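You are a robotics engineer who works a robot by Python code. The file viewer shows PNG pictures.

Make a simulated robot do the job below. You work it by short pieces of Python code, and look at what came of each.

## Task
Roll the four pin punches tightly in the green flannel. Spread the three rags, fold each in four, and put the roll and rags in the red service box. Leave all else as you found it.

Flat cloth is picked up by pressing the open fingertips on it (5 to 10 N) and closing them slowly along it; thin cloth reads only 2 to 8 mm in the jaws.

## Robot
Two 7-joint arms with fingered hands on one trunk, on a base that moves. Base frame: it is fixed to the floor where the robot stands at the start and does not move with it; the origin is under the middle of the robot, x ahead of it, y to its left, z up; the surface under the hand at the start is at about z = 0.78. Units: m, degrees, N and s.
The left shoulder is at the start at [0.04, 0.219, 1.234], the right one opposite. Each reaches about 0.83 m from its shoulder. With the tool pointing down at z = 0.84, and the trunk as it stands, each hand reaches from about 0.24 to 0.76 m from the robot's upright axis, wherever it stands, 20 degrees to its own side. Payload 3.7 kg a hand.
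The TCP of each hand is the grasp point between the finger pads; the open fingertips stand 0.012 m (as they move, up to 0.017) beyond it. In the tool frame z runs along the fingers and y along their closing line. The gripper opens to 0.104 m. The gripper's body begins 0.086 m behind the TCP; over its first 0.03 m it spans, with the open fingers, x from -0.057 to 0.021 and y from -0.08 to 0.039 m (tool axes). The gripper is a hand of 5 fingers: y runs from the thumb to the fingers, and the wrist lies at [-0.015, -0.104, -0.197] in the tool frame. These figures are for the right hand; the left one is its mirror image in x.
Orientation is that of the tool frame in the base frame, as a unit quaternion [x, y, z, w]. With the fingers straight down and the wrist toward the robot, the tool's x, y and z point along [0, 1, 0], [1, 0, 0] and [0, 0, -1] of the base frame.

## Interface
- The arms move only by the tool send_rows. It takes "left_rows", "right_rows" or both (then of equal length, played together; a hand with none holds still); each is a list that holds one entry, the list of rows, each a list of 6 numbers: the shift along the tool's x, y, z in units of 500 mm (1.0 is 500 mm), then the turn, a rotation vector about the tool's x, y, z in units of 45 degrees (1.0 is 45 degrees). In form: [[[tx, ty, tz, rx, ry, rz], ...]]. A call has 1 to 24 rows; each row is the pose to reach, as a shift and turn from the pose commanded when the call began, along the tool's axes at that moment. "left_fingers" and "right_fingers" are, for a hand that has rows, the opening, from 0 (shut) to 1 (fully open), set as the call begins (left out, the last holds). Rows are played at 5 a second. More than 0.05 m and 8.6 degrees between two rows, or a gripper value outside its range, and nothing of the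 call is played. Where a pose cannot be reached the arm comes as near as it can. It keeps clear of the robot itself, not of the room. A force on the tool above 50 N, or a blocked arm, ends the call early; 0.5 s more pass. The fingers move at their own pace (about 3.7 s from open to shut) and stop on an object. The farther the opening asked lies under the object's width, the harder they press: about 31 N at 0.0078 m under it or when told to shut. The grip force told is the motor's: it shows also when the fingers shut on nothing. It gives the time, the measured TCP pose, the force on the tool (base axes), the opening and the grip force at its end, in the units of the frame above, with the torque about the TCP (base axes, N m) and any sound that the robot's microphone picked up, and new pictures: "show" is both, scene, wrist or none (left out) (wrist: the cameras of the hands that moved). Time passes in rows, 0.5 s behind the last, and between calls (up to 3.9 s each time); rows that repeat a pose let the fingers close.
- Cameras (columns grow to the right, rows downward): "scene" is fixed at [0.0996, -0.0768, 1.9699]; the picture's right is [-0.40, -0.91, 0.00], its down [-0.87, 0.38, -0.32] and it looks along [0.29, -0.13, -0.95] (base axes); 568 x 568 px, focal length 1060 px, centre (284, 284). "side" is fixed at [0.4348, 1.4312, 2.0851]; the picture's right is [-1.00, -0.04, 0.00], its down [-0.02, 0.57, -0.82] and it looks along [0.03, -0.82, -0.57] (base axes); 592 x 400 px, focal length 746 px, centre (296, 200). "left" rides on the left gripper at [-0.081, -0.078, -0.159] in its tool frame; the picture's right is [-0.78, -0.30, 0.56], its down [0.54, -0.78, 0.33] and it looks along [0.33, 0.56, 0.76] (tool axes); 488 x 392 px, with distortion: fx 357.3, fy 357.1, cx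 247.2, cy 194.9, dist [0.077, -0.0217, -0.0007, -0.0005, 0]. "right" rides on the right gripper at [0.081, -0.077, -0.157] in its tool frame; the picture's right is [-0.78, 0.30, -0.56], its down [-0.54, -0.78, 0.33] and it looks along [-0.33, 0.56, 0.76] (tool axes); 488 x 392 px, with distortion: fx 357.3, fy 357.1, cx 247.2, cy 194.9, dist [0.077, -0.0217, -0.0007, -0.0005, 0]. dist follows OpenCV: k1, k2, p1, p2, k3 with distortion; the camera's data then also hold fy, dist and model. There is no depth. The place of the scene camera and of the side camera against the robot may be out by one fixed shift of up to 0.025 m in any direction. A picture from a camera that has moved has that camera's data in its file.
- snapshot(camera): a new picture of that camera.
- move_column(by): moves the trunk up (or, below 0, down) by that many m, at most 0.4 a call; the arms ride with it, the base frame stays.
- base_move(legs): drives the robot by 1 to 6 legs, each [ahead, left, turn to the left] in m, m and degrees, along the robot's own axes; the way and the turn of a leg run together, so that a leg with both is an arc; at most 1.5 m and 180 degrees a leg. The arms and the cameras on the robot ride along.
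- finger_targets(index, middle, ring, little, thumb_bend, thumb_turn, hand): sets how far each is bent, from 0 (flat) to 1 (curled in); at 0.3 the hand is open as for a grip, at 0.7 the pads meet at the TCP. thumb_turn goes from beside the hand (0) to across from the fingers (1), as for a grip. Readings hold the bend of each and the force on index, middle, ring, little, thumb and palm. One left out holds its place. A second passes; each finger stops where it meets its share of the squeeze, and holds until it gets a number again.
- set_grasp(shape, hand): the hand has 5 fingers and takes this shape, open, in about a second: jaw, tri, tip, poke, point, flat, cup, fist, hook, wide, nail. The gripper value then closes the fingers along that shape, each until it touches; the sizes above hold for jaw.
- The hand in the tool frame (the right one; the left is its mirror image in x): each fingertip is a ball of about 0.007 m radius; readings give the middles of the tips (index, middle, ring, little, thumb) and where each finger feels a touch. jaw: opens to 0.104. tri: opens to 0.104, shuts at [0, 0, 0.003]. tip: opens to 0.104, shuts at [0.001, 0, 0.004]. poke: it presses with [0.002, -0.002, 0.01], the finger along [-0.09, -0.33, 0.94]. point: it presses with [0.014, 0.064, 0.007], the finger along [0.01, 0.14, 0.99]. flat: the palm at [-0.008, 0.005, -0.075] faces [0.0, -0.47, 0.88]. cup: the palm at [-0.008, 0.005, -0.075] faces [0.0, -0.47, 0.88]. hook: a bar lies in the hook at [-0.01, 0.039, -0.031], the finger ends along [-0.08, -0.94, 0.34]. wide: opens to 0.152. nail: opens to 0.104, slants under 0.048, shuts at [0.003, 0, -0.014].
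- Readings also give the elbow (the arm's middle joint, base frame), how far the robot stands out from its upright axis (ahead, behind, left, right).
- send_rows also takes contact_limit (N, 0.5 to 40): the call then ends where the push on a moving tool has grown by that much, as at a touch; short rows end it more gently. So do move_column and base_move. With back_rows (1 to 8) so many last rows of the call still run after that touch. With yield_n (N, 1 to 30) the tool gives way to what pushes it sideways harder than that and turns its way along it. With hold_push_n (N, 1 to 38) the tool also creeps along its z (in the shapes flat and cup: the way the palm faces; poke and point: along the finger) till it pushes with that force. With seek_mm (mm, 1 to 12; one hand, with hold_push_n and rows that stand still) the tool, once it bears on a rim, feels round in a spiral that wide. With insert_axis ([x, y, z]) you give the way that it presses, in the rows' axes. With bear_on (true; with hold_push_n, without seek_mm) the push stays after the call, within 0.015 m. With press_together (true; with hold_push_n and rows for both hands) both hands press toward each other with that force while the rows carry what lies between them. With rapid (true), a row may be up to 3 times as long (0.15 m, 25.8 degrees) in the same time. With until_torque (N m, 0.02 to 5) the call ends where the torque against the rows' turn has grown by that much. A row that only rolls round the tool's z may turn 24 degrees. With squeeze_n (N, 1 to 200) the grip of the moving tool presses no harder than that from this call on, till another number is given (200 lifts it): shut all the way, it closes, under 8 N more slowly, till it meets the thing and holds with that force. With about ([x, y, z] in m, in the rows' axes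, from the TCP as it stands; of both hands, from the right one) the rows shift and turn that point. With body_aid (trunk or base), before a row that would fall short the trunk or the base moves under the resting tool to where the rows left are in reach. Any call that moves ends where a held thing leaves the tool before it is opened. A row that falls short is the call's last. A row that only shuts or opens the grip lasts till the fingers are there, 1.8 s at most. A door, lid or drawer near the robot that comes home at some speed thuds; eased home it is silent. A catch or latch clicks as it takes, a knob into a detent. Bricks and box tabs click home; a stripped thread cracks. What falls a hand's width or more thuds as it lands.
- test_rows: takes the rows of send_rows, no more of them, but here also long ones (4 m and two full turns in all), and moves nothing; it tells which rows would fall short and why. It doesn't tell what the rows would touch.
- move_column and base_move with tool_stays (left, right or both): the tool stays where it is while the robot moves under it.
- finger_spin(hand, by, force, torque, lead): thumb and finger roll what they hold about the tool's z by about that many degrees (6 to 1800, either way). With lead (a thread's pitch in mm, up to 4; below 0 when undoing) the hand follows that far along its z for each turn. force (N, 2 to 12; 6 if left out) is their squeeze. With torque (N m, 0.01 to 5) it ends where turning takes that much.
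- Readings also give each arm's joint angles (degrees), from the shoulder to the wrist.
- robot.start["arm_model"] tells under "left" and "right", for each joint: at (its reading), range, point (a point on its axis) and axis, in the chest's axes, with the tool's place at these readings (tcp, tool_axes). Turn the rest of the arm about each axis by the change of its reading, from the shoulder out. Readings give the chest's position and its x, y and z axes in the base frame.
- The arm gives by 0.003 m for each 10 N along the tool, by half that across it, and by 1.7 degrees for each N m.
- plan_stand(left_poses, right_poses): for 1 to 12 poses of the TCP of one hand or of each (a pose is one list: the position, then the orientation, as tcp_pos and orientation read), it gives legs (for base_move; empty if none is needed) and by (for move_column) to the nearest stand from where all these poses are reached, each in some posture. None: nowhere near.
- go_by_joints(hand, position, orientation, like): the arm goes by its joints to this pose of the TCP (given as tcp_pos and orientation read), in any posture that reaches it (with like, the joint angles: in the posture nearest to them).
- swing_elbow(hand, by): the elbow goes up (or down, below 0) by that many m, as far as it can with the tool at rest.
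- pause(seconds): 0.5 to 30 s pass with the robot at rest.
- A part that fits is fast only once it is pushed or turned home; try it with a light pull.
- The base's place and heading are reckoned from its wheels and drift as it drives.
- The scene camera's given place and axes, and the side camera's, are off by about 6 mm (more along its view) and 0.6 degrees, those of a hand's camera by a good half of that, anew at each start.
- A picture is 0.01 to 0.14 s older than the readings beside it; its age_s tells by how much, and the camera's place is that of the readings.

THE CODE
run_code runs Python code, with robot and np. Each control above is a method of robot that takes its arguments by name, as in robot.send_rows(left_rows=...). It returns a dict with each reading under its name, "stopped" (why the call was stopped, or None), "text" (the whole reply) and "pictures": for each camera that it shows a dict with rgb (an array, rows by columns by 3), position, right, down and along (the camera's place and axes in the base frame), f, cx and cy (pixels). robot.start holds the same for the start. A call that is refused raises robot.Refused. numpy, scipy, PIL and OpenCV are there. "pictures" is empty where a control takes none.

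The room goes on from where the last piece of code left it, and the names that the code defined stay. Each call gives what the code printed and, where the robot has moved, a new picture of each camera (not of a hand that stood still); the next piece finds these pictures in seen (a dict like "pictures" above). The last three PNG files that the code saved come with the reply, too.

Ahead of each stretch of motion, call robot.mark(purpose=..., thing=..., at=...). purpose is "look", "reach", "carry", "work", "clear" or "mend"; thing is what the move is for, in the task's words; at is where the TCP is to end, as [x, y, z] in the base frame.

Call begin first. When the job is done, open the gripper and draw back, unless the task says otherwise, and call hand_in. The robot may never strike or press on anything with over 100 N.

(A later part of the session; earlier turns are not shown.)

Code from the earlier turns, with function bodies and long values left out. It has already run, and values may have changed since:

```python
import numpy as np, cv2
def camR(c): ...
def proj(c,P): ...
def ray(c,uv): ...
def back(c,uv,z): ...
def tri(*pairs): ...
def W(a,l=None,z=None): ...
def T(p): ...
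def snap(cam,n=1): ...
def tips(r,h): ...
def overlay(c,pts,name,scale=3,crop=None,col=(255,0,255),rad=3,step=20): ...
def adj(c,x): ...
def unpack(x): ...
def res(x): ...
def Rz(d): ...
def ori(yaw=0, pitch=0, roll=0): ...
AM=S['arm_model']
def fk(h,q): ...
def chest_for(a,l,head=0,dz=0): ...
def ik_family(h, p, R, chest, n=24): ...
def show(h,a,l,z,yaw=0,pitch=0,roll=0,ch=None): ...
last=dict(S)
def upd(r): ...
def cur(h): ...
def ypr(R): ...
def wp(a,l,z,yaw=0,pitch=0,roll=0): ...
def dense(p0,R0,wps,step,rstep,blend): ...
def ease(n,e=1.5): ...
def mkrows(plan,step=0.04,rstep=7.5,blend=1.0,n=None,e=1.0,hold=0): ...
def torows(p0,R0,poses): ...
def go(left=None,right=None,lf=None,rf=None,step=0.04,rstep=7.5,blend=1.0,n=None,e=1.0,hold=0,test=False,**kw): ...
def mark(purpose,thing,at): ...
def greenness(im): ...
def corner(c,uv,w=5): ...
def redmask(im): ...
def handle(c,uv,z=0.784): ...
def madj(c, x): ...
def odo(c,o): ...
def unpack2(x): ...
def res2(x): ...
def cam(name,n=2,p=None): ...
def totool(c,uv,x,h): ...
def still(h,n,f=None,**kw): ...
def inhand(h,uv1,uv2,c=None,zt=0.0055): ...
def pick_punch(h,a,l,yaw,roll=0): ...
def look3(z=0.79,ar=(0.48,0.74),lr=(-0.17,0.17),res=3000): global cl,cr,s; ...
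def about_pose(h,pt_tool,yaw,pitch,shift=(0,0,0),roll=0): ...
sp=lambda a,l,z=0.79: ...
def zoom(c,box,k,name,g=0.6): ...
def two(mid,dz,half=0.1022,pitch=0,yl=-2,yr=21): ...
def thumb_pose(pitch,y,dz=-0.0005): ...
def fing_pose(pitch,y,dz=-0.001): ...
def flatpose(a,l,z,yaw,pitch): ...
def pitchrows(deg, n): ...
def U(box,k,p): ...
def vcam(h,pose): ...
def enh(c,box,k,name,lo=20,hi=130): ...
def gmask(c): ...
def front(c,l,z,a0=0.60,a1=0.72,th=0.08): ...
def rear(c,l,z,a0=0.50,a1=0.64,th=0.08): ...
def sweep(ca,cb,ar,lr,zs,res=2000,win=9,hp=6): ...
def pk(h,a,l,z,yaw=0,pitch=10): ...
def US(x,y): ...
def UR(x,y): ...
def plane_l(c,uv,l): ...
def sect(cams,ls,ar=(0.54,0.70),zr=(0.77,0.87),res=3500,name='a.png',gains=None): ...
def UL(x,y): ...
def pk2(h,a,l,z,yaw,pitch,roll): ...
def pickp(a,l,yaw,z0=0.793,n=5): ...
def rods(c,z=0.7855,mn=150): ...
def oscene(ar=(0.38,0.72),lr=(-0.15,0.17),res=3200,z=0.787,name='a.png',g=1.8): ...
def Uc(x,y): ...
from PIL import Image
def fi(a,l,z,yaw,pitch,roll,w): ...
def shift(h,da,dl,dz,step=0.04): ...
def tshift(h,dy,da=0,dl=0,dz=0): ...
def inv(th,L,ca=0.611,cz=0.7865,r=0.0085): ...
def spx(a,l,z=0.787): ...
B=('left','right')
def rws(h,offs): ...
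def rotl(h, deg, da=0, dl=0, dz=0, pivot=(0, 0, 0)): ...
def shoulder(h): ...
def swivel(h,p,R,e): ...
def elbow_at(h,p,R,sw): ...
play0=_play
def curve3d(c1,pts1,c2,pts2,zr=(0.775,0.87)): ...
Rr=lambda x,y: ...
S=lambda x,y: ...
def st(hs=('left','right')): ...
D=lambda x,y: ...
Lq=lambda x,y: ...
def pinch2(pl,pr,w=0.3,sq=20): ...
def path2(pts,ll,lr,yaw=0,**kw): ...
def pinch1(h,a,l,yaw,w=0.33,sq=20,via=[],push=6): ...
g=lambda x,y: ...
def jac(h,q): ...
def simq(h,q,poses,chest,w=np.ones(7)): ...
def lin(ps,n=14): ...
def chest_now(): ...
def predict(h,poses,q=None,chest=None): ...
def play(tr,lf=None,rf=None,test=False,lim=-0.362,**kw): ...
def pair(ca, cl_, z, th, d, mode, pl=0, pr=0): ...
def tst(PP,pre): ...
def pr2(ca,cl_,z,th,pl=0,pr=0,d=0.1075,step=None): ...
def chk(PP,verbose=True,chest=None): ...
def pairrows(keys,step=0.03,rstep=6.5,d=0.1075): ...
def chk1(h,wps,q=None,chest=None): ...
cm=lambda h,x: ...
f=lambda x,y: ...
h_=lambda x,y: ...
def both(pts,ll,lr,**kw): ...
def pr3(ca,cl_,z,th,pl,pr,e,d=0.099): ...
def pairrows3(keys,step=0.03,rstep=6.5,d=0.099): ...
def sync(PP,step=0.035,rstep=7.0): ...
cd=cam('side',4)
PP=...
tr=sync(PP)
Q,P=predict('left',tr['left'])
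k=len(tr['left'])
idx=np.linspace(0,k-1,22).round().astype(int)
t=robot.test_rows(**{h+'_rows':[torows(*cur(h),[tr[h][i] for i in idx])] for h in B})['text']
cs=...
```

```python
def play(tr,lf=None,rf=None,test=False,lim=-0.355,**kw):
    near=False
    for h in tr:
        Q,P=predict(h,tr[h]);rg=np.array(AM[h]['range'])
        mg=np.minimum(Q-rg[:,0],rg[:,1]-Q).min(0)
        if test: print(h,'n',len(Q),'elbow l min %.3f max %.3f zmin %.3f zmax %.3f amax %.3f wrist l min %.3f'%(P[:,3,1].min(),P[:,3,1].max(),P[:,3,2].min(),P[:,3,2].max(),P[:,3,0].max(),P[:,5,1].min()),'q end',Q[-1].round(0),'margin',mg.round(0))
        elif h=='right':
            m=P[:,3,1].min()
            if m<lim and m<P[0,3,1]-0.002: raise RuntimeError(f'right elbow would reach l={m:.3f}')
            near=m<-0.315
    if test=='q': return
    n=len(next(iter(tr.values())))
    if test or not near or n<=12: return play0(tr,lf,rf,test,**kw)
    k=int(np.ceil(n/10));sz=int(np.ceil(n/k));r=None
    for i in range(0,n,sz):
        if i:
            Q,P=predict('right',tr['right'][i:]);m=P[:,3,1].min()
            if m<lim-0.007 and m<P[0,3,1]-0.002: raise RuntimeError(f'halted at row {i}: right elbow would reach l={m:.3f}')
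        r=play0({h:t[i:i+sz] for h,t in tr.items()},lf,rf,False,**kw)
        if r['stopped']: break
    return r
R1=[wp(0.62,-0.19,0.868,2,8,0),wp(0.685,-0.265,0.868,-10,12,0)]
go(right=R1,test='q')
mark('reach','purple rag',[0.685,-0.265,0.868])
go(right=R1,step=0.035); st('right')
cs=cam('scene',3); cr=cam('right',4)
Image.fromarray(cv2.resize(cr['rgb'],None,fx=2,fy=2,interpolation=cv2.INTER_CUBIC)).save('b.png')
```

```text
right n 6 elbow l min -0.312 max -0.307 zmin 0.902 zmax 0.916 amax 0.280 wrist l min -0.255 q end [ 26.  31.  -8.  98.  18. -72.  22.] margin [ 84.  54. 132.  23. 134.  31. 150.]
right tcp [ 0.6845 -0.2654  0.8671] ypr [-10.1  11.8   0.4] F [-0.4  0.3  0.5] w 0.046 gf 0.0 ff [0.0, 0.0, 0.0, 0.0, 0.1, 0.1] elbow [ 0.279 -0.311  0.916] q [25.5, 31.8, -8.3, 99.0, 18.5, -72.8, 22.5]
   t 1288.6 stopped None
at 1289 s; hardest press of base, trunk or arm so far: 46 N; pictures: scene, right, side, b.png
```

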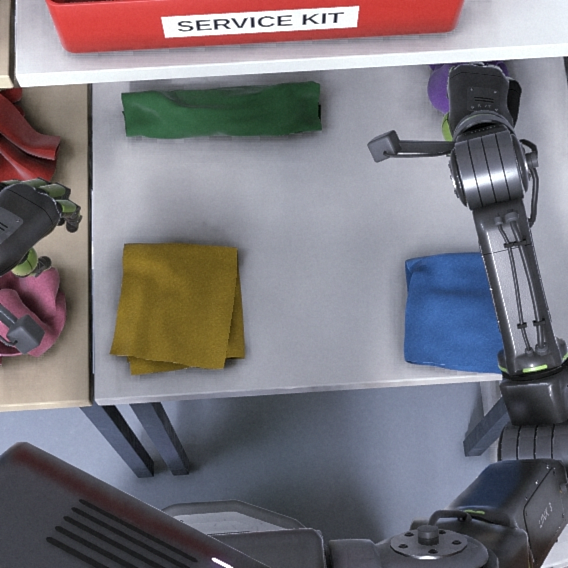

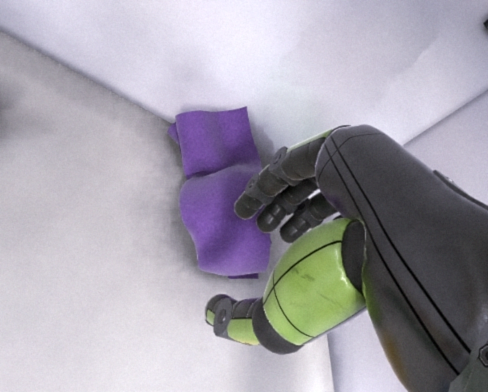

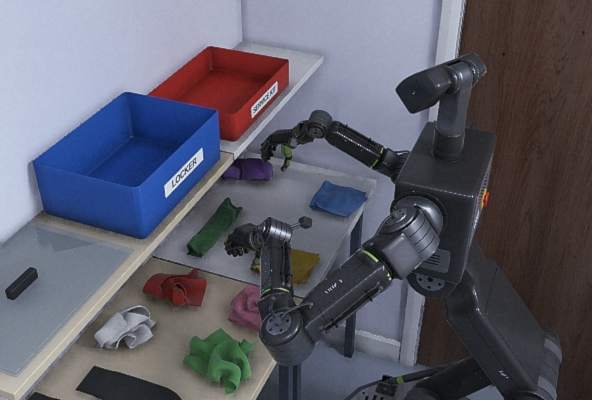

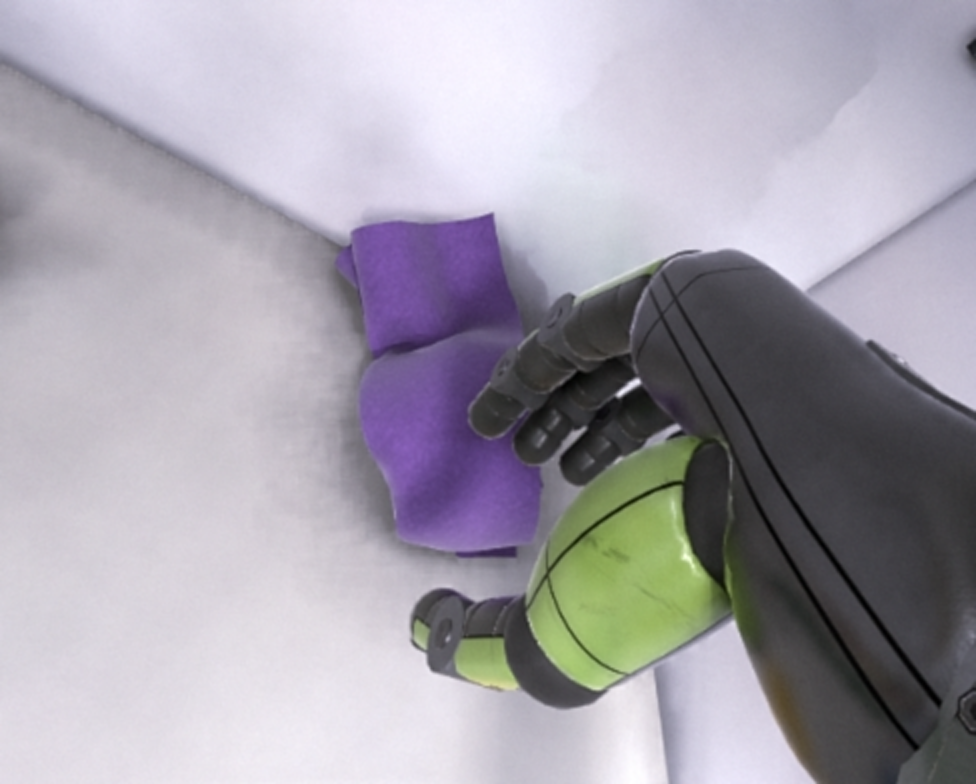

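```python
cd=cam('side',5)
enh(cd,(210,140,300,200),10,'a.png',10,150)
enh(cr,(155,90,295,300),5,'b.png',10,200)
for uv in [(246.5,107),(176,115),(168,131),(186,179),(260,166),(198,268),(266,271),(258,278)]:
    print(uv,[T(back(cr,uv,z)).round(3).tolist() for z in (0.78,0.80,0.82,0.84)])
```

```text
(246.5, 107) [[0.953, -0.327, 0.78], [0.921, -0.313, 0.8], [0.889, -0.299, 0.82], [0.857, -0.285, 0.84]]
(176, 115) [[0.871, -0.242, 0.78], [0.846, -0.235, 0.8], [0.821, -0.229, 0.82], [0.796, -0.222, 0.84]]
(168, 131) [[0.844, -0.238, 0.78], [0.821, -0.232, 0.8], [0.799, -0.225, 0.82], [0.776, -0.219, 0.84]]
(186, 179) [[0.798, -0.264, 0.78], [0.779, -0.255, 0.8], [0.761, -0.247, 0.82], [0.742, -0.239, 0.84]]
(260, 166) [[0.865, -0.349, 0.78], [0.84, -0.333, 0.8], [0.816, -0.317, 0.82], [0.791, -0.301, 0.84]]
(198, 268) [[0.717, -0.287, 0.78], [0.706, -0.277, 0.8], [0.694, -0.266, 0.82], [0.682, -0.256, 0.84]]
(266, 271) [[0.737, -0.356, 0.78], [0.724, -0.34, 0.8], [0.711, -0.323, 0.82], [0.697, -0.307, 0.84]]
(258, 278) [[0.727, -0.347, 0.78], [0.715, -0.331, 0.8], [0.703, -0.316, 0.82], [0.69, -0.3, 0.84]]
at 1289 s; hardest press of base, trunk or arm so far: 46 N; pictures: a.png, b.png
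```

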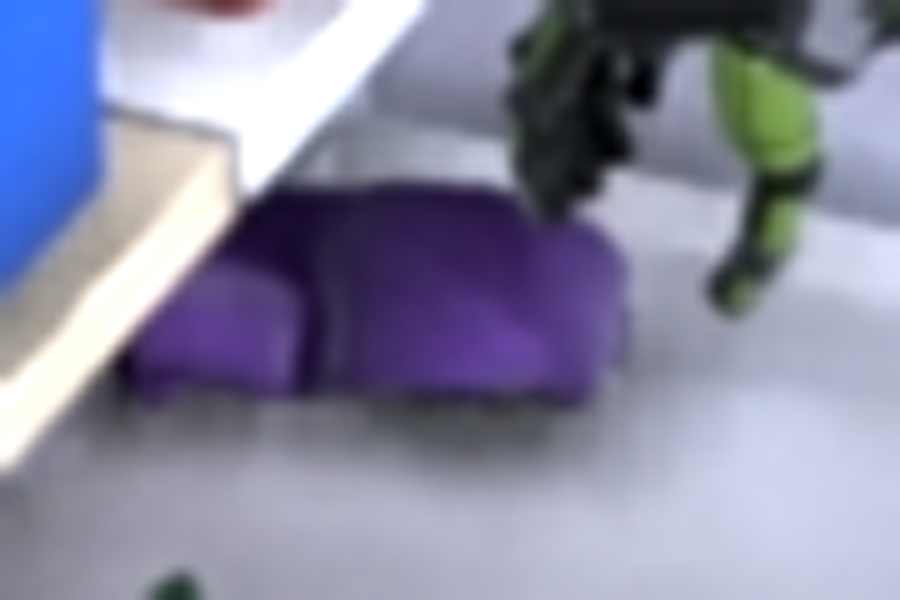

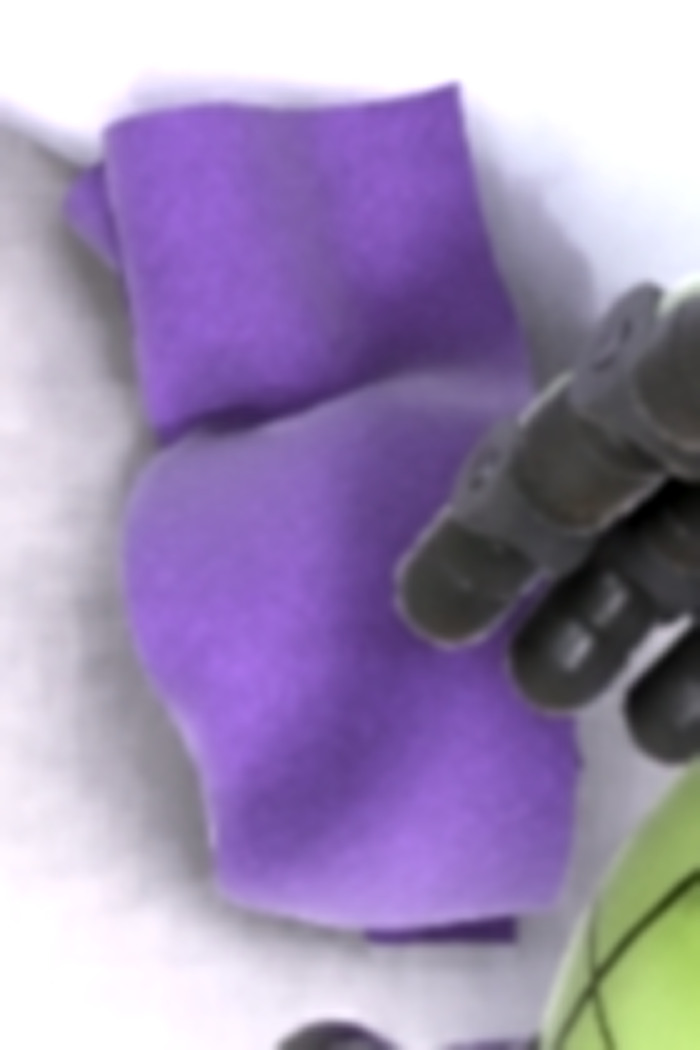

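```python
R1=[wp(0.745,-0.295,0.855,-15,9,0),wp(0.762,-0.300,0.825,-15,5,0),wp(0.762,-0.300,0.802,-15,3,0)+(0.012,)]
go(right=R1,test='q',step=0.03)
mark('reach','purple rag',[0.762,-0.30,0.797])
go(right=R1,step=0.03,rf=0.36); st('right')
still('right',4,None,hold_push_n=4); st('right')
cr=cam('right',3)
R2=[wp(0.71,-0.275,0.796,0,3,0),wp(0.672,-0.21,0.796,22,3,0),wp(0.658,-0.10,0.796,45,3,0),wp(0.655,0.02,0.796,58,3,0)]
chk1('right',R2)
```

```text
right n 7 elbow l min -0.305 max -0.272 zmin 0.921 zmax 0.956 amax 0.357 wrist l min -0.285 q end [ 43.  25. -14.  60.  18. -62.  16.] margin [ 94.  48. 133.  50. 146.  43. 150.]
right tcp [ 0.7623 -0.3     0.8022] ypr [-15.    3.   -0.2] F [-0.4  0.1  1.5] w 0.0367 gf 0.1 ff [0.0, 0.2, 0.0, 0.0, 0.0, 0.0] elbow [ 0.355 -0.274  0.954] q [43.0, 25.0, -13.5, 61.4, 16.9, -63.0, 16.5]
   t 1290.4 stopped None
right tcp [ 0.7622 -0.3005  0.8   ] ypr [-15.1   3.1  -0.3] F [-0.1 -0.   1.7] w 0.0385 gf 0.0 ff [0.0, 0.0, 0.0, 0.0, 0.1, 0.1] elbow [ 0.355 -0.274  0.953] q [42.9, 24.9, -13.5, 61.2, 16.8, -62.6, 16.5]
   t 1291.7 stopped None
right [ 0.71  -0.275  0.796] [ 32.  30. -12.  77.  30. -65.   5.] elbow [ 0.308 -0.3    0.93 ] min l -0.300 wrist [ 0.595 -0.29   0.987] mg 48.0
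right [ 0.672 -0.21   0.796] [ 28.  33. -15.  85.  45. -66. -11.] elbow [ 0.288 -0.31   0.923] min l -0.310 wrist [ 0.571 -0.267  0.987] mg 49.0
right [ 0.658 -0.1    0.796] [ 33.  27. -23.  85.  53. -70. -26.] elbow [ 0.315 -0.278  0.921] min l -0.310 wrist [ 0.588 -0.192  0.987] mg 45.0
right [0.655 0.02  0.796] [ 39.  15. -32.  79.  51. -71. -30.] elbow [ 0.351 -0.214  0.924] min l -0.278 wrist [ 0.607 -0.085  0.987] mg 38.0
at 1292 s; hardest press of base, trunk or arm so far: 46 N; pictures: scene, right, side
```

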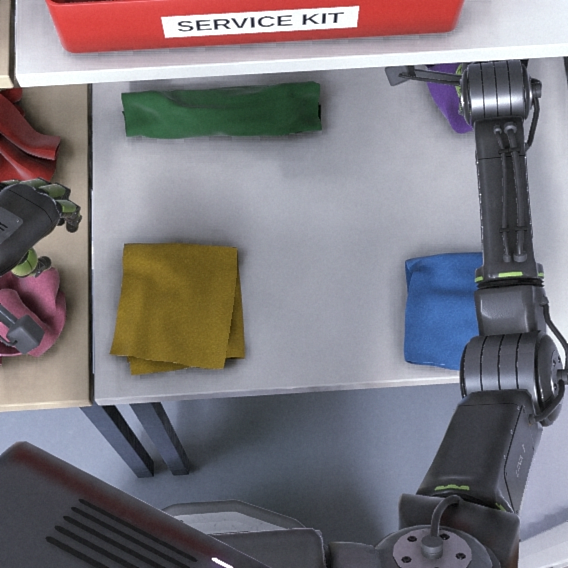

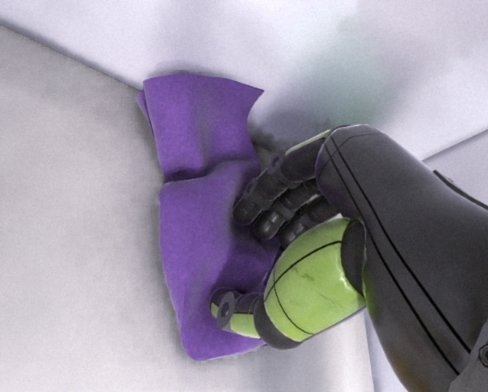

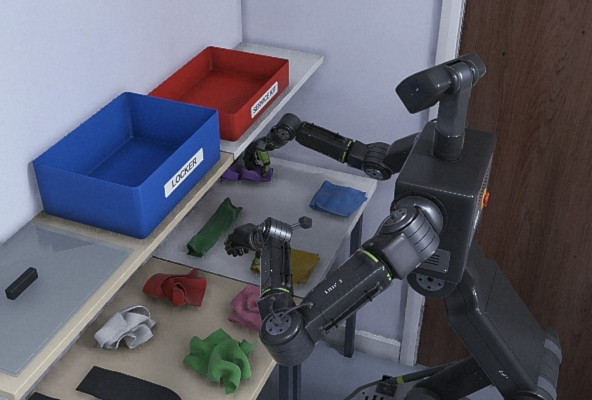

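```python
z=T(cur('right')[0])[2]-0.002
R2=[wp(0.70,-0.282,z,3,2,0),wp(0.658,-0.225,z,28,1,0),wp(0.648,-0.10,z,50,0,0),wp(0.651,0.02,z,58,0,0)]
go(right=R2,test='q',step=0.022)
mark('carry','purple rag',[0.651,0.02,z])
go(right=R2,step=0.022,hold_push_n=4); st('right')
cs=cam('scene',3); cr=cam('right',3); cl=cam('left',3)
```

```text
right n 19 elbow l min -0.320 max -0.210 zmin 0.924 zmax 0.949 amax 0.356 wrist l min -0.300 q end [ 40.  14. -33.  79.  49. -74. -28.] margin [ 94.  37. 114.  59. 110.  41. 143.]
right tcp [0.6507 0.021  0.7929] ypr [58.  -0.2  0.2] F [-0.5 -0.9  3.5] w 0.0367 gf 0.2 ff [0.1, 0.0, 0.0, 0.0, 0.1, 0.1] elbow [ 0.356 -0.212  0.926] q [40.2, 14.3, -33.4, 78.7, 49.1, -73.4, -27.4]
   t 1296.6 stopped None
at 1297 s; hardest press of base, trunk or arm so far: 46 N; pictures: scene, right, side
```

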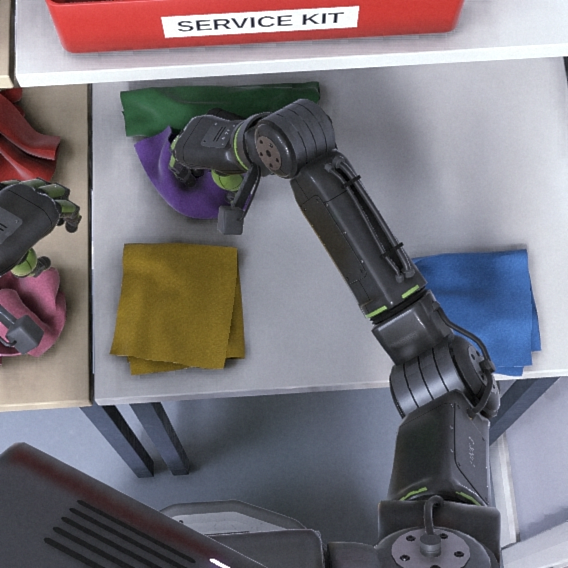

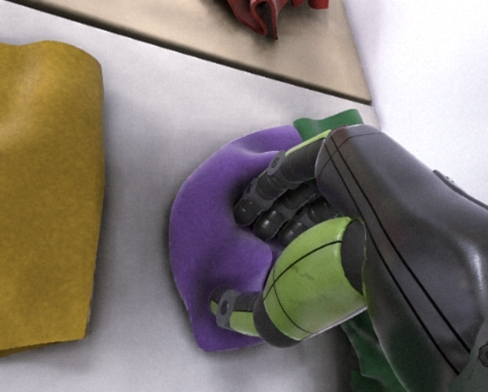

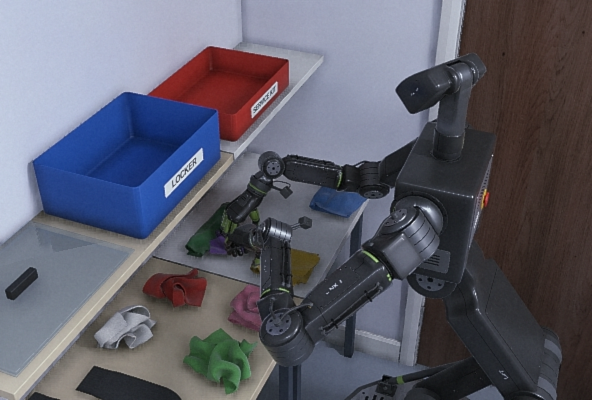

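```python
mark('clear','purple rag',[0.651,0.02,0.865])
upd(robot.move_column(by=0.072)); st()
print(T(np.array(last['chest position'])))
R1=[wp(0.59,0.03,0.855,30,0,0),wp(0.537,0.03,0.83,5,0,0),wp(0.535,0.03,0.80,3,0,0)]
R2=[wp(0.545,-0.11,0.795,3,0,0),wp(0.58,-0.142,0.795,3,0,0),wp(0.66,-0.15,0.795,3,0,0),wp(0.672,-0.21,0.795,3,0,0),wp(0.68,-0.312,0.795,3,0,0)]
chk1('right',R1+R2)
cs=cam('scene',3); cr=cam('right',3)
Image.fromarray(cv2.resize(cr['rgb'],None,fx=2,fy=2,interpolation=cv2.INTER_CUBIC)).save('b.png')
```

```text
left tcp [0.5524 0.1828 0.9577] ypr [-34.2  12.4   0.3] F [-0.   0.3  0.2] w 0.0343 gf 0.1 ff [0.0, 0.0, 0.0, 0.0, 0.0, 0.0] elbow [0.301 0.534 1.103] q [52.4, 52.4, -66.0, 125.0, 38.8, -55.4, 38.9]
right tcp [0.6506 0.0201 0.8628] ypr [58.  -0.4  0.2] F [-0.7  0.1  0.5] w 0.0377 gf 0.1 ff [0.0, 0.1, 0.0, 0.0, 0.0, 0.1] elbow [ 0.355 -0.213  0.997] q [40.0, 14.5, -33.5, 78.9, 49.2, -73.3, -27.4]
   t 1298.2 stopped None
[0.1014 0.0716 1.223 ]
right [0.59  0.03  0.855] [ 25.  14. -34. 101.  21. -77.  10.] elbow [ 0.292 -0.207  0.951] min l -0.215 wrist [ 0.507 -0.035  1.052] mg 37.0
right [0.537 0.03  0.83 ] [ 13.   8. -37. 110.  -6. -85.  34.] elbow [ 0.23  -0.176  0.92 ] min l -0.207 wrist [0.434 0.006 1.027] mg 30.0
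right [0.535 0.03  0.8  ] [ 11.   8. -37. 106.  -9. -80.  37.] elbow [ 0.218 -0.175  0.917] min l -0.176 wrist [0.431 0.009 0.997] mg 30.0
right [ 0.545 -0.11   0.795] [  6.  26. -24. 111.   9. -71.  30.] elbow [ 0.192 -0.276  0.939] min l -0.276 wrist [ 0.441 -0.131  0.992] mg 31.0
right [ 0.58  -0.142  0.795] [ 10.  28. -22. 104.  15. -68.  26.] elbow [ 0.214 -0.287  0.949] min l -0.287 wrist [ 0.476 -0.163  0.992] mg 33.0
right [ 0.66  -0.15   0.795] [ 24.  24. -24.  86.  19. -64.  20.] elbow [ 0.28  -0.264  0.964] min l -0.287 wrist [ 0.556 -0.171  0.992] mg 40.0
right [ 0.672 -0.21   0.795] [ 25.  29. -21.  80.  27. -60.  13.] elbow [ 0.282 -0.29   0.978] min l -0.290 wrist [ 0.569 -0.231  0.992] mg 47.0
right [ 0.68  -0.312  0.795] [ 28.  36. -17.  69.  41. -54.  -2.] elbow [ 0.283 -0.326  1.004] min l -0.326 wrist [ 0.577 -0.333  0.992] mg 52.0
at 1298 s; hardest press of base, trunk or arm so far: 46 N; pictures: scene, right, left, side, b.png
```

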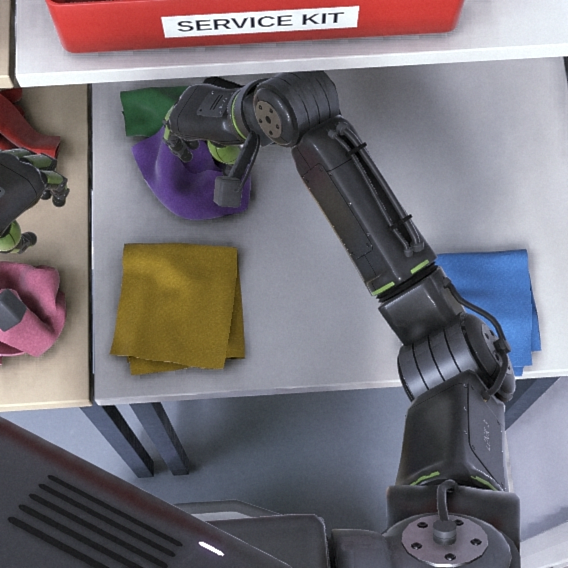

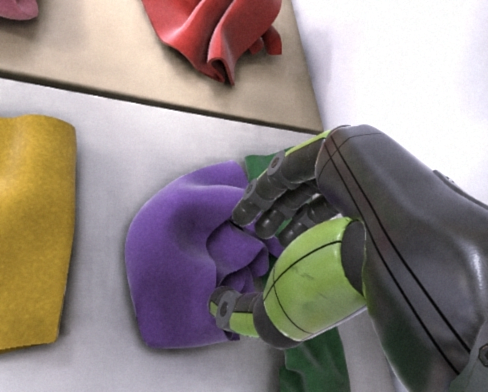

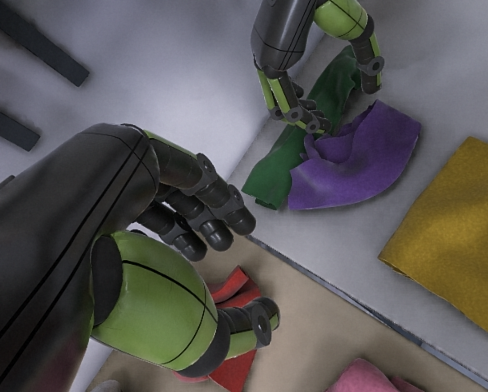

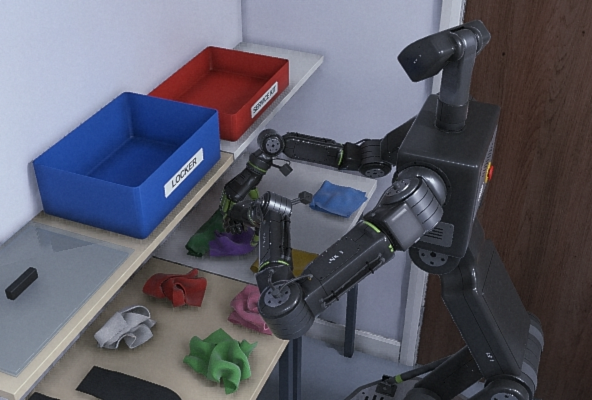

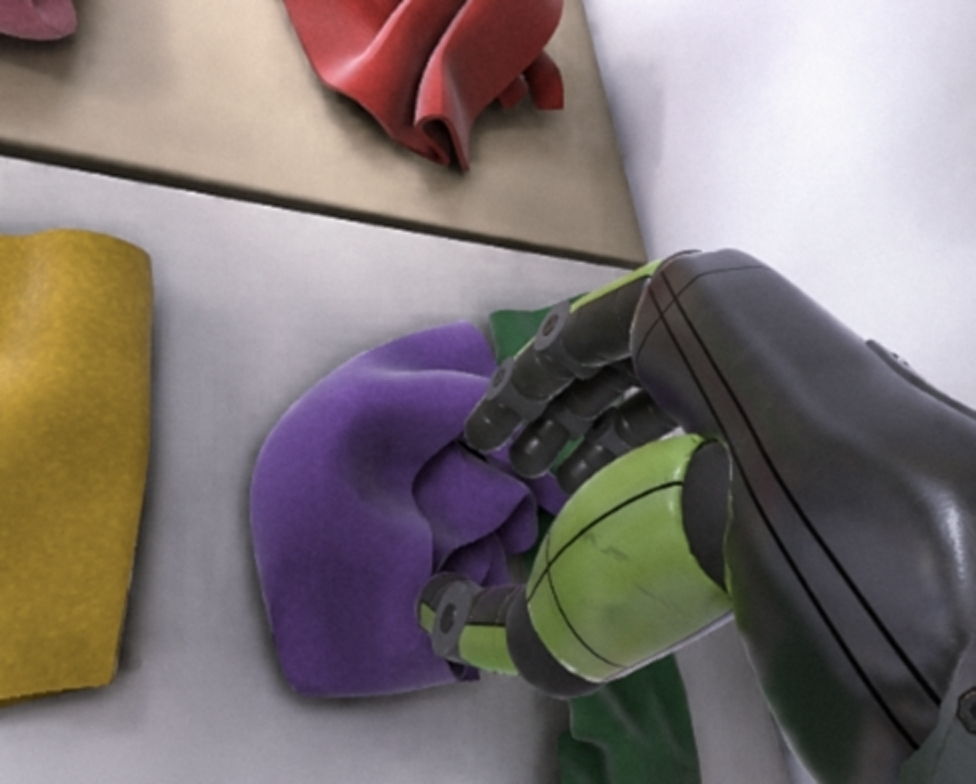

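```python
R1=[wp(0.59,0.03,0.855,30,0,0),wp(0.537,0.03,0.83,5,0,0),wp(0.535,0.03,0.799,3,0,0)+(0.012,)]
mark('reach','yellow rag',[0.535,0.03,0.795])
go(right=R1,step=0.03,rf=0.12); st('right')
still('right',4,None,hold_push_n=4); st('right')
z=T(cur('right')[0])[2]
R2=[wp(0.543,-0.11,z,3,0,0),wp(0.575,-0.138,z,3,0,0)]
mark('carry','yellow rag',[0.68,-0.312,z])
go(right=R2,step=0.022,hold_push_n=4); st('right')
cs=cam('scene',3); cr=cam('right',3)
oscene((0.38,0.82),(-0.42,0.17),1600,name='a.png')
```

```text
right tcp [0.5344 0.0293 0.7998] ypr [2.9 0.1 0.2] F [-0.3  0.3  0.4] w 0.0127 gf 0.0 ff [0.0, 0.0, 0.0, 0.0, 0.1, 0.0] elbow [ 0.235 -0.201  0.924] q [14.5, 12.3, -43.2, 106.7, -6.1, -80.9, 43.5]
   t 1301.5 stopped None
right tcp [0.5347 0.0295 0.7946] ypr [2.9 0.3 0.2] F [-0.3  0.1  0.4] w 0.0127 gf 0.1 ff [0.1, 0.0, 0.0, 0.0, 0.1, 0.0] elbow [ 0.234 -0.2    0.924] q [14.2, 12.3, -43.2, 105.8, -6.3, -79.9, 43.7]
   t 1302.6 stopped None
right tcp [ 0.5748 -0.1391  0.7916] ypr [ 2.8 -0.2  0.3] F [-1.   1.   3.5] w 0.0094 gf 0.1 ff [0.0, 0.0, 0.1, 0.0, 0.1, 0.0] elbow [ 0.219 -0.31   0.962] q [12.4, 32.7, -28.3, 105.0, 16.1, -66.9, 32.8]
   t 1305.3 stopped None
at 1305 s; hardest press of base, trunk or arm so far: 46 N; pictures: scene, right, side, a.png
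```

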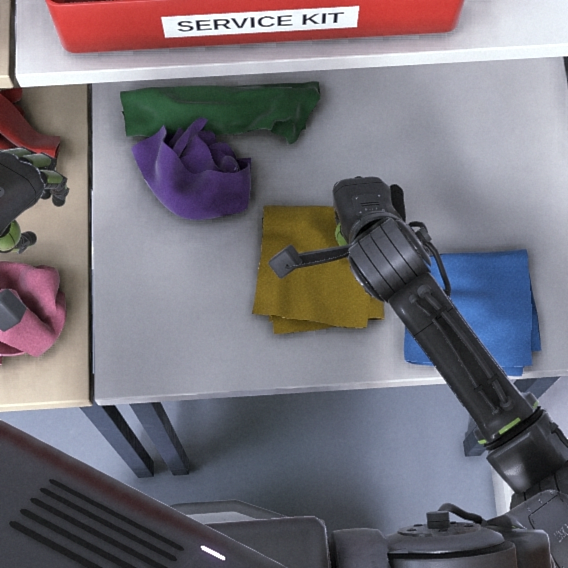

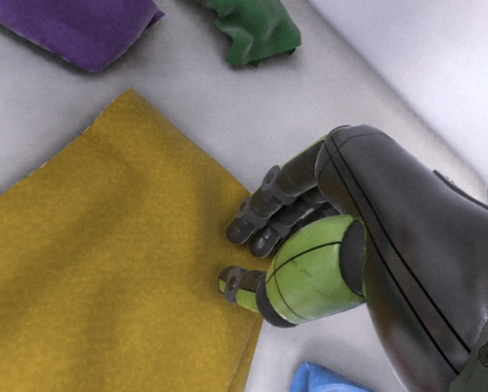

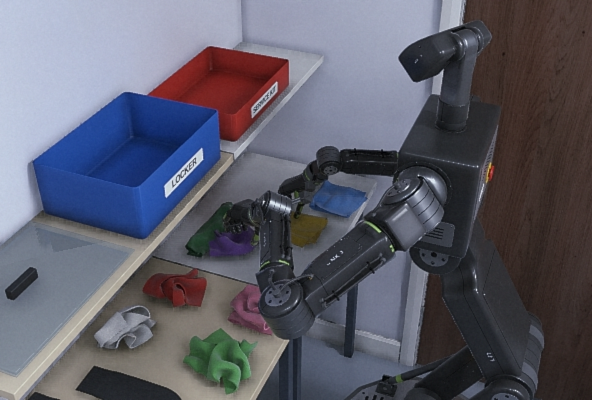

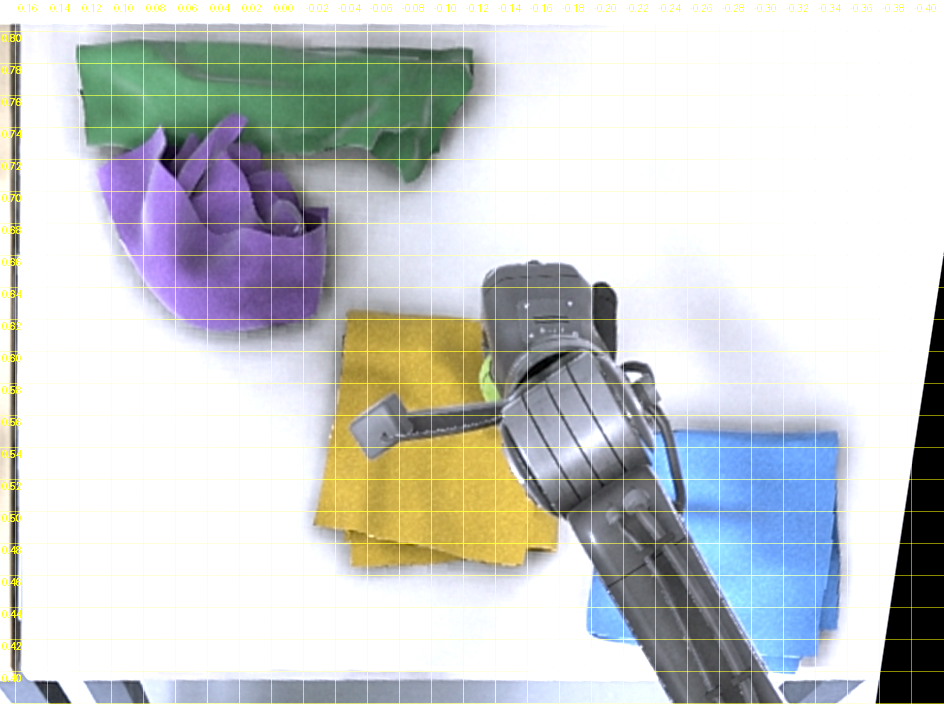

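```python
z=T(cur('right')[0])[2]
R2=[wp(0.655,-0.152,z,3,0,0),wp(0.672,-0.21,z,3,0,0),wp(0.68,-0.312,z,3,0,0)]
chk1('right',R2)
enh(cr,(170,0,330,90),6,'a.png',10,170)
```

```text
right [ 0.655 -0.152  0.792] [ 25.  28. -30.  86.  21. -62.  25.] elbow [ 0.281 -0.285  0.975] min l -0.308 wrist [ 0.551 -0.173  0.989] mg 40.0
right [ 0.672 -0.21   0.792] [ 27.  33. -28.  79.  29. -57.  17.] elbow [ 0.285 -0.306  0.991] min l -0.306 wrist [ 0.568 -0.231  0.989] mg 51.0
right [ 0.68  -0.312  0.792] [ 30.  40. -25.  68.  45. -50.   1.] elbow [ 0.284 -0.339  1.017] min l -0.339 wrist [ 0.576 -0.332  0.989] mg 56.0
at 1305 s; hardest press of base, trunk or arm so far: 46 N; pictures: a.png
```

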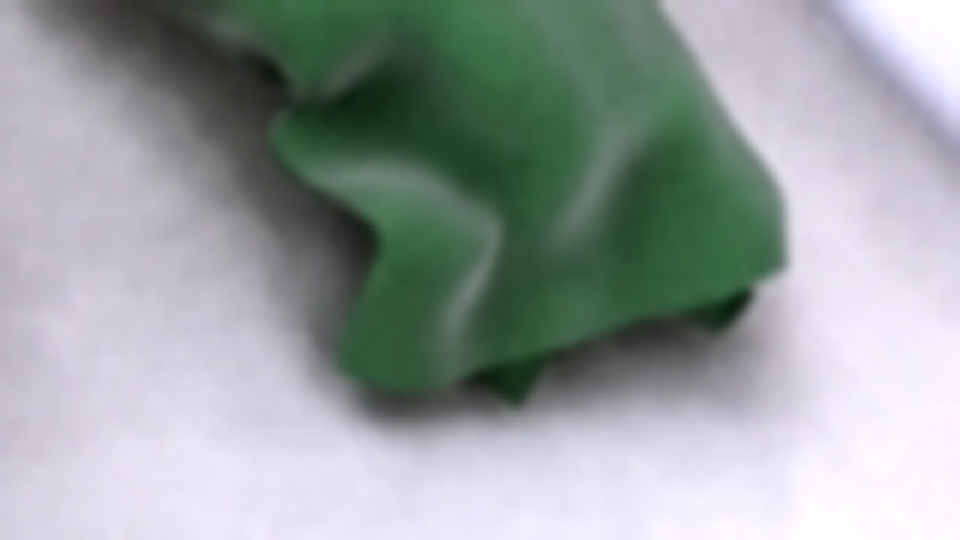

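```python
go(right=R2,step=0.024,hold_push_n=4); st('right')
R3=[wp(0.678,-0.305,0.825,3,2,0),wp(0.655,-0.24,0.85,-2,6,0),wp(0.61,-0.15,0.865,-8,10,0)]
go(right=R3,test='q')
mark('clear','yellow rag',[0.61,-0.15,0.865])
go(right=R3,rf=0.35,step=0.035); st('right')
cs=cam('scene',4); cr=cam('right',3); cl=cam('left',3)
oscene((0.38,0.82),(-0.42,0.17),1600,name='a.png')
Image.fromarray(cv2.resize(cr['rgb'],None,fx=2,fy=2,interpolation=cv2.INTER_CUBIC)).save('b.png')
enh(cl,(230,80,440,230),5,'c.png',10,170)
```

```text
right tcp [ 0.6814 -0.312   0.7896] ypr [ 3.2  0.1 -0.4] F [-0.5  1.2  3.5] w 0.0065 gf 0.4 ff [0.0, 0.1, 0.1, 0.1, 0.0, 0.0] elbow [ 0.284 -0.34   1.014] q [29.2, 39.3, -24.0, 68.6, 43.4, -50.4, 1.6]
   t 1308.2 stopped None
right n 7 elbow l min -0.347 max -0.298 zmin 0.961 zmax 1.017 amax 0.280 wrist l min -0.329 q end [ 15.  31. -26. 111.   5. -74.  42.] margin [ 81.  54. 121.  33. 121.  41. 130.]
right tcp [ 0.6094 -0.1484  0.8647] ypr [-8.2  9.9  0.4] F [-0.3 -0.   0.5] w 0.0348 gf 0.0 ff [0.0, 0.0, 0.0, 0.0, 0.0, 0.0] elbow [ 0.233 -0.296  0.958] q [14.8, 29.6, -24.8, 111.9, 4.3, -74.2, 41.9]
   t 1310.2 stopped None
at 1310 s; hardest press of base, trunk or arm so far: 46 N; pictures: scene, right, side, a.png, b.png, c.png
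```

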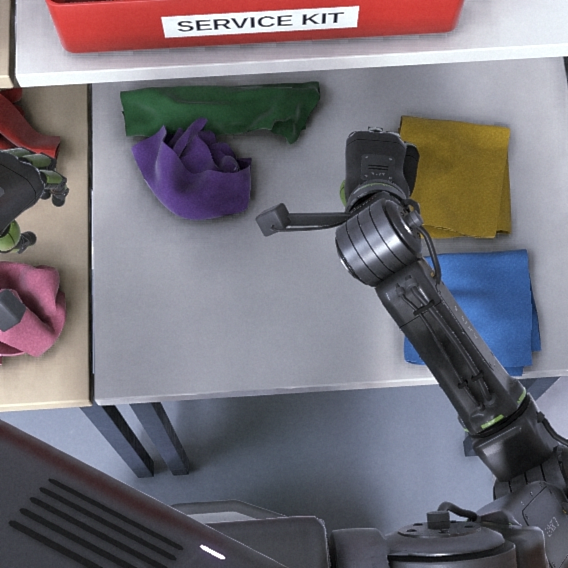

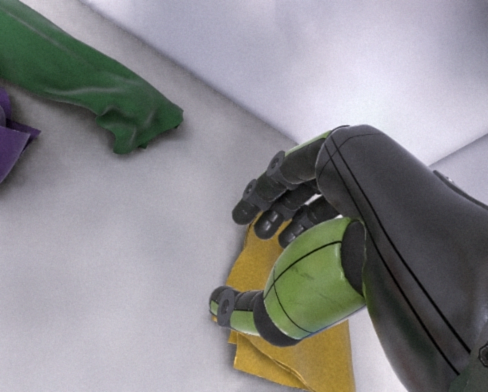

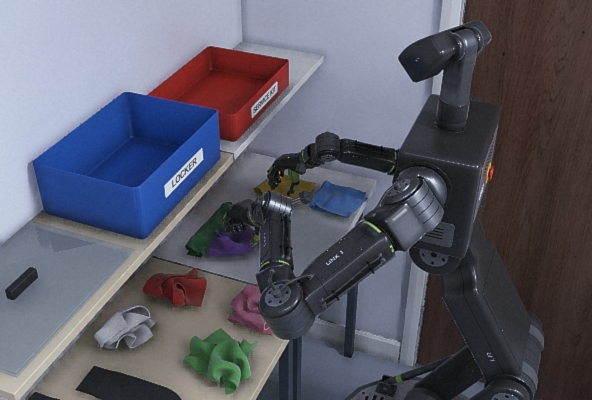

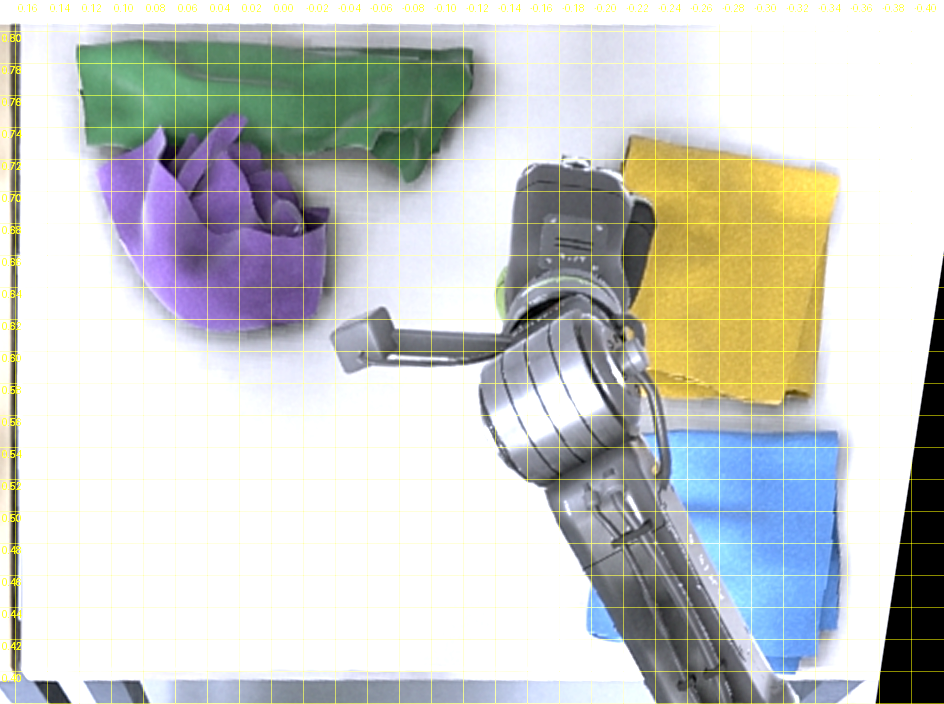

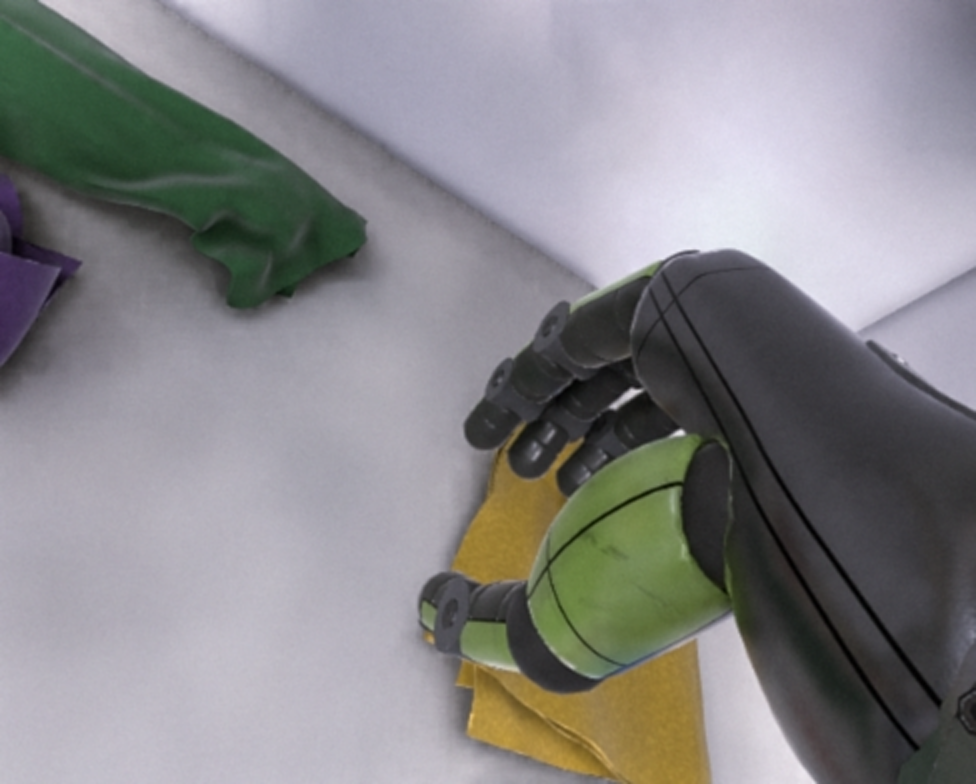

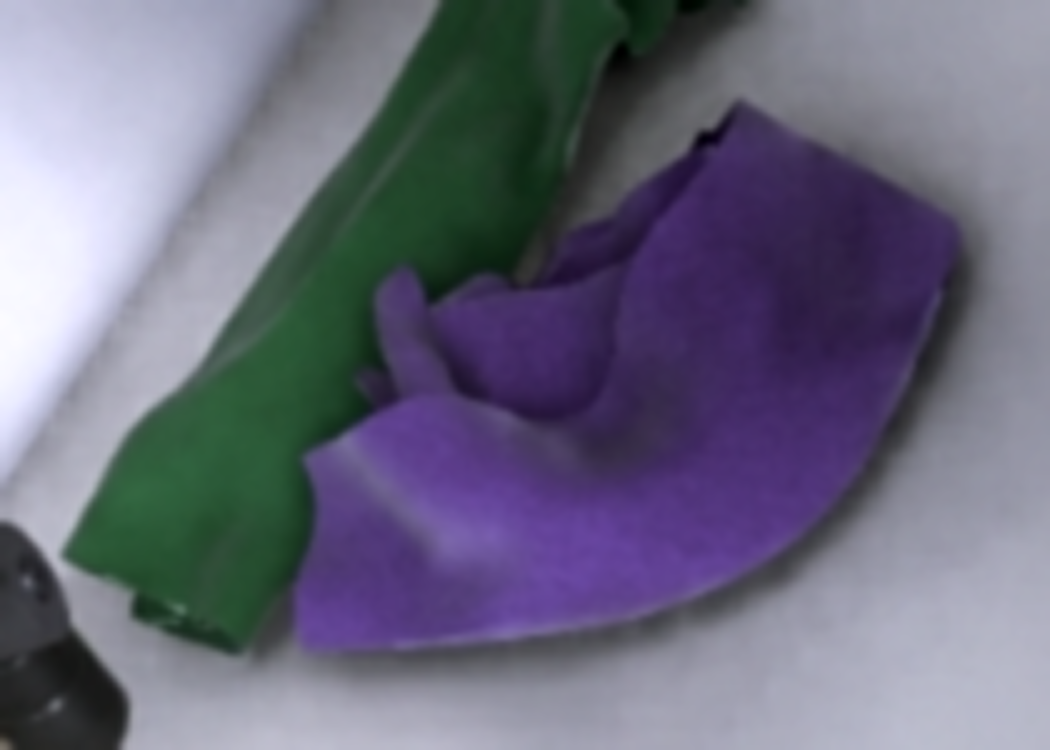

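```python
enh(cs,(120,100,270,230),7,'a.png',10,170)
def LC(x,y): return (230+x/5-0.4,80+y/5-0.4)
```

```text
at 1310 s; hardest press of base, trunk or arm so far: 46 N; pictures: a.png
```

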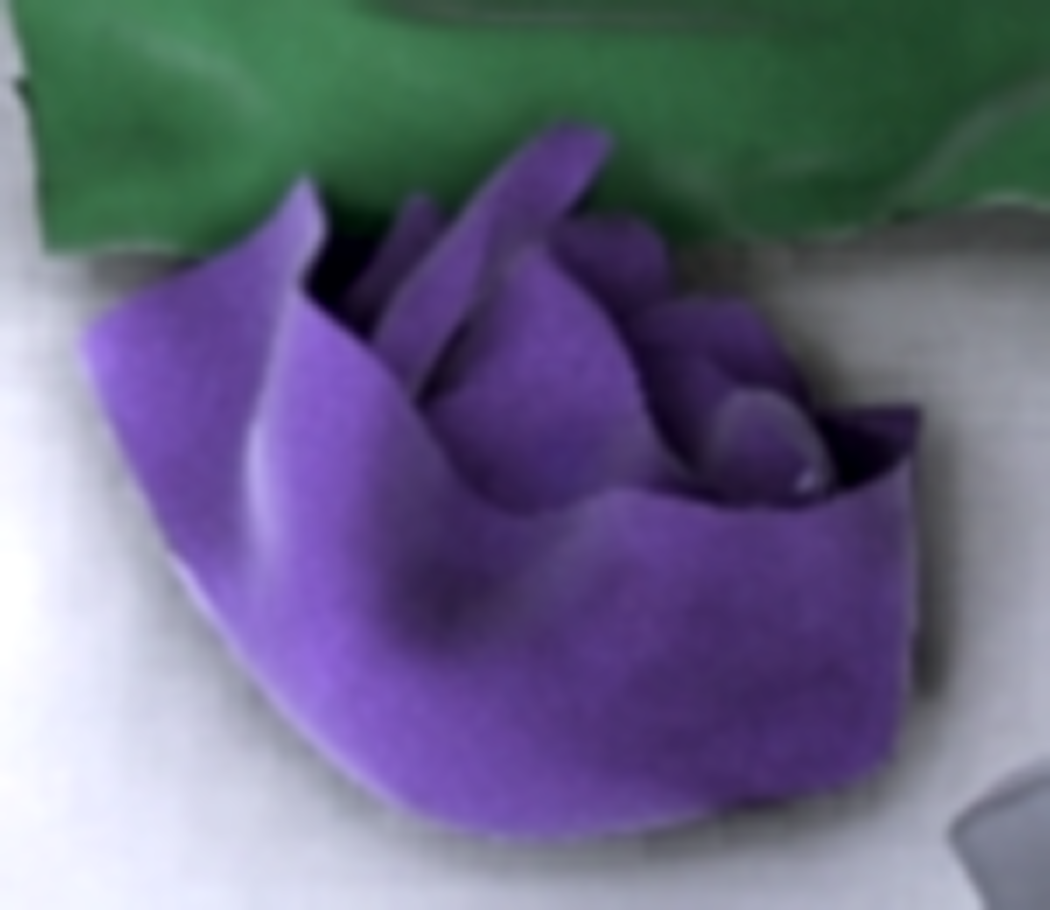

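```python
def SCp(x,y): return (120+x/7-0.43,100+y/7-0.43)
for n,a,b in [('A',SCp(305,178),LC(303,458)),('leftend',SCp(82,338),LC(302,652)),('rightfold',SCp(908,462),LC(740,100)),('nearright',SCp(893,755),LC(962,228)),('spike',SCp(585,125),LC(405,265)),('rollcorner',SCp(45,250),LC(238,655)),('ridge',SCp(262,520),LC(445,552)),('hump',SCp(365,340),LC(430,395))]:
    r=tri((cs,a),(cl,b)); print(n,T(r[0]).round(3),np.round(r[1],4))
```

```text
A [0.737 0.07  0.797] [0.001 0.001]
leftend [0.716 0.111 0.782] [0.0012 0.0012]
rightfold [ 0.669 -0.033  0.81 ] [0.0002 0.0002]
nearright [ 0.627 -0.028  0.779] [0.0011 0.0011]
spike [0.737 0.018 0.805] [0.0016 0.0016]
rollcorner [0.734 0.118 0.781] [0.0018 0.0018]
ridge [0.672 0.081 0.803] [0.0044 0.0044]
hump [0.692 0.056 0.819] [0.0017 0.0017]
at 1310 s; hardest press of base, trunk or arm so far: 46 N; pictures: none, as the robot has not moved
```

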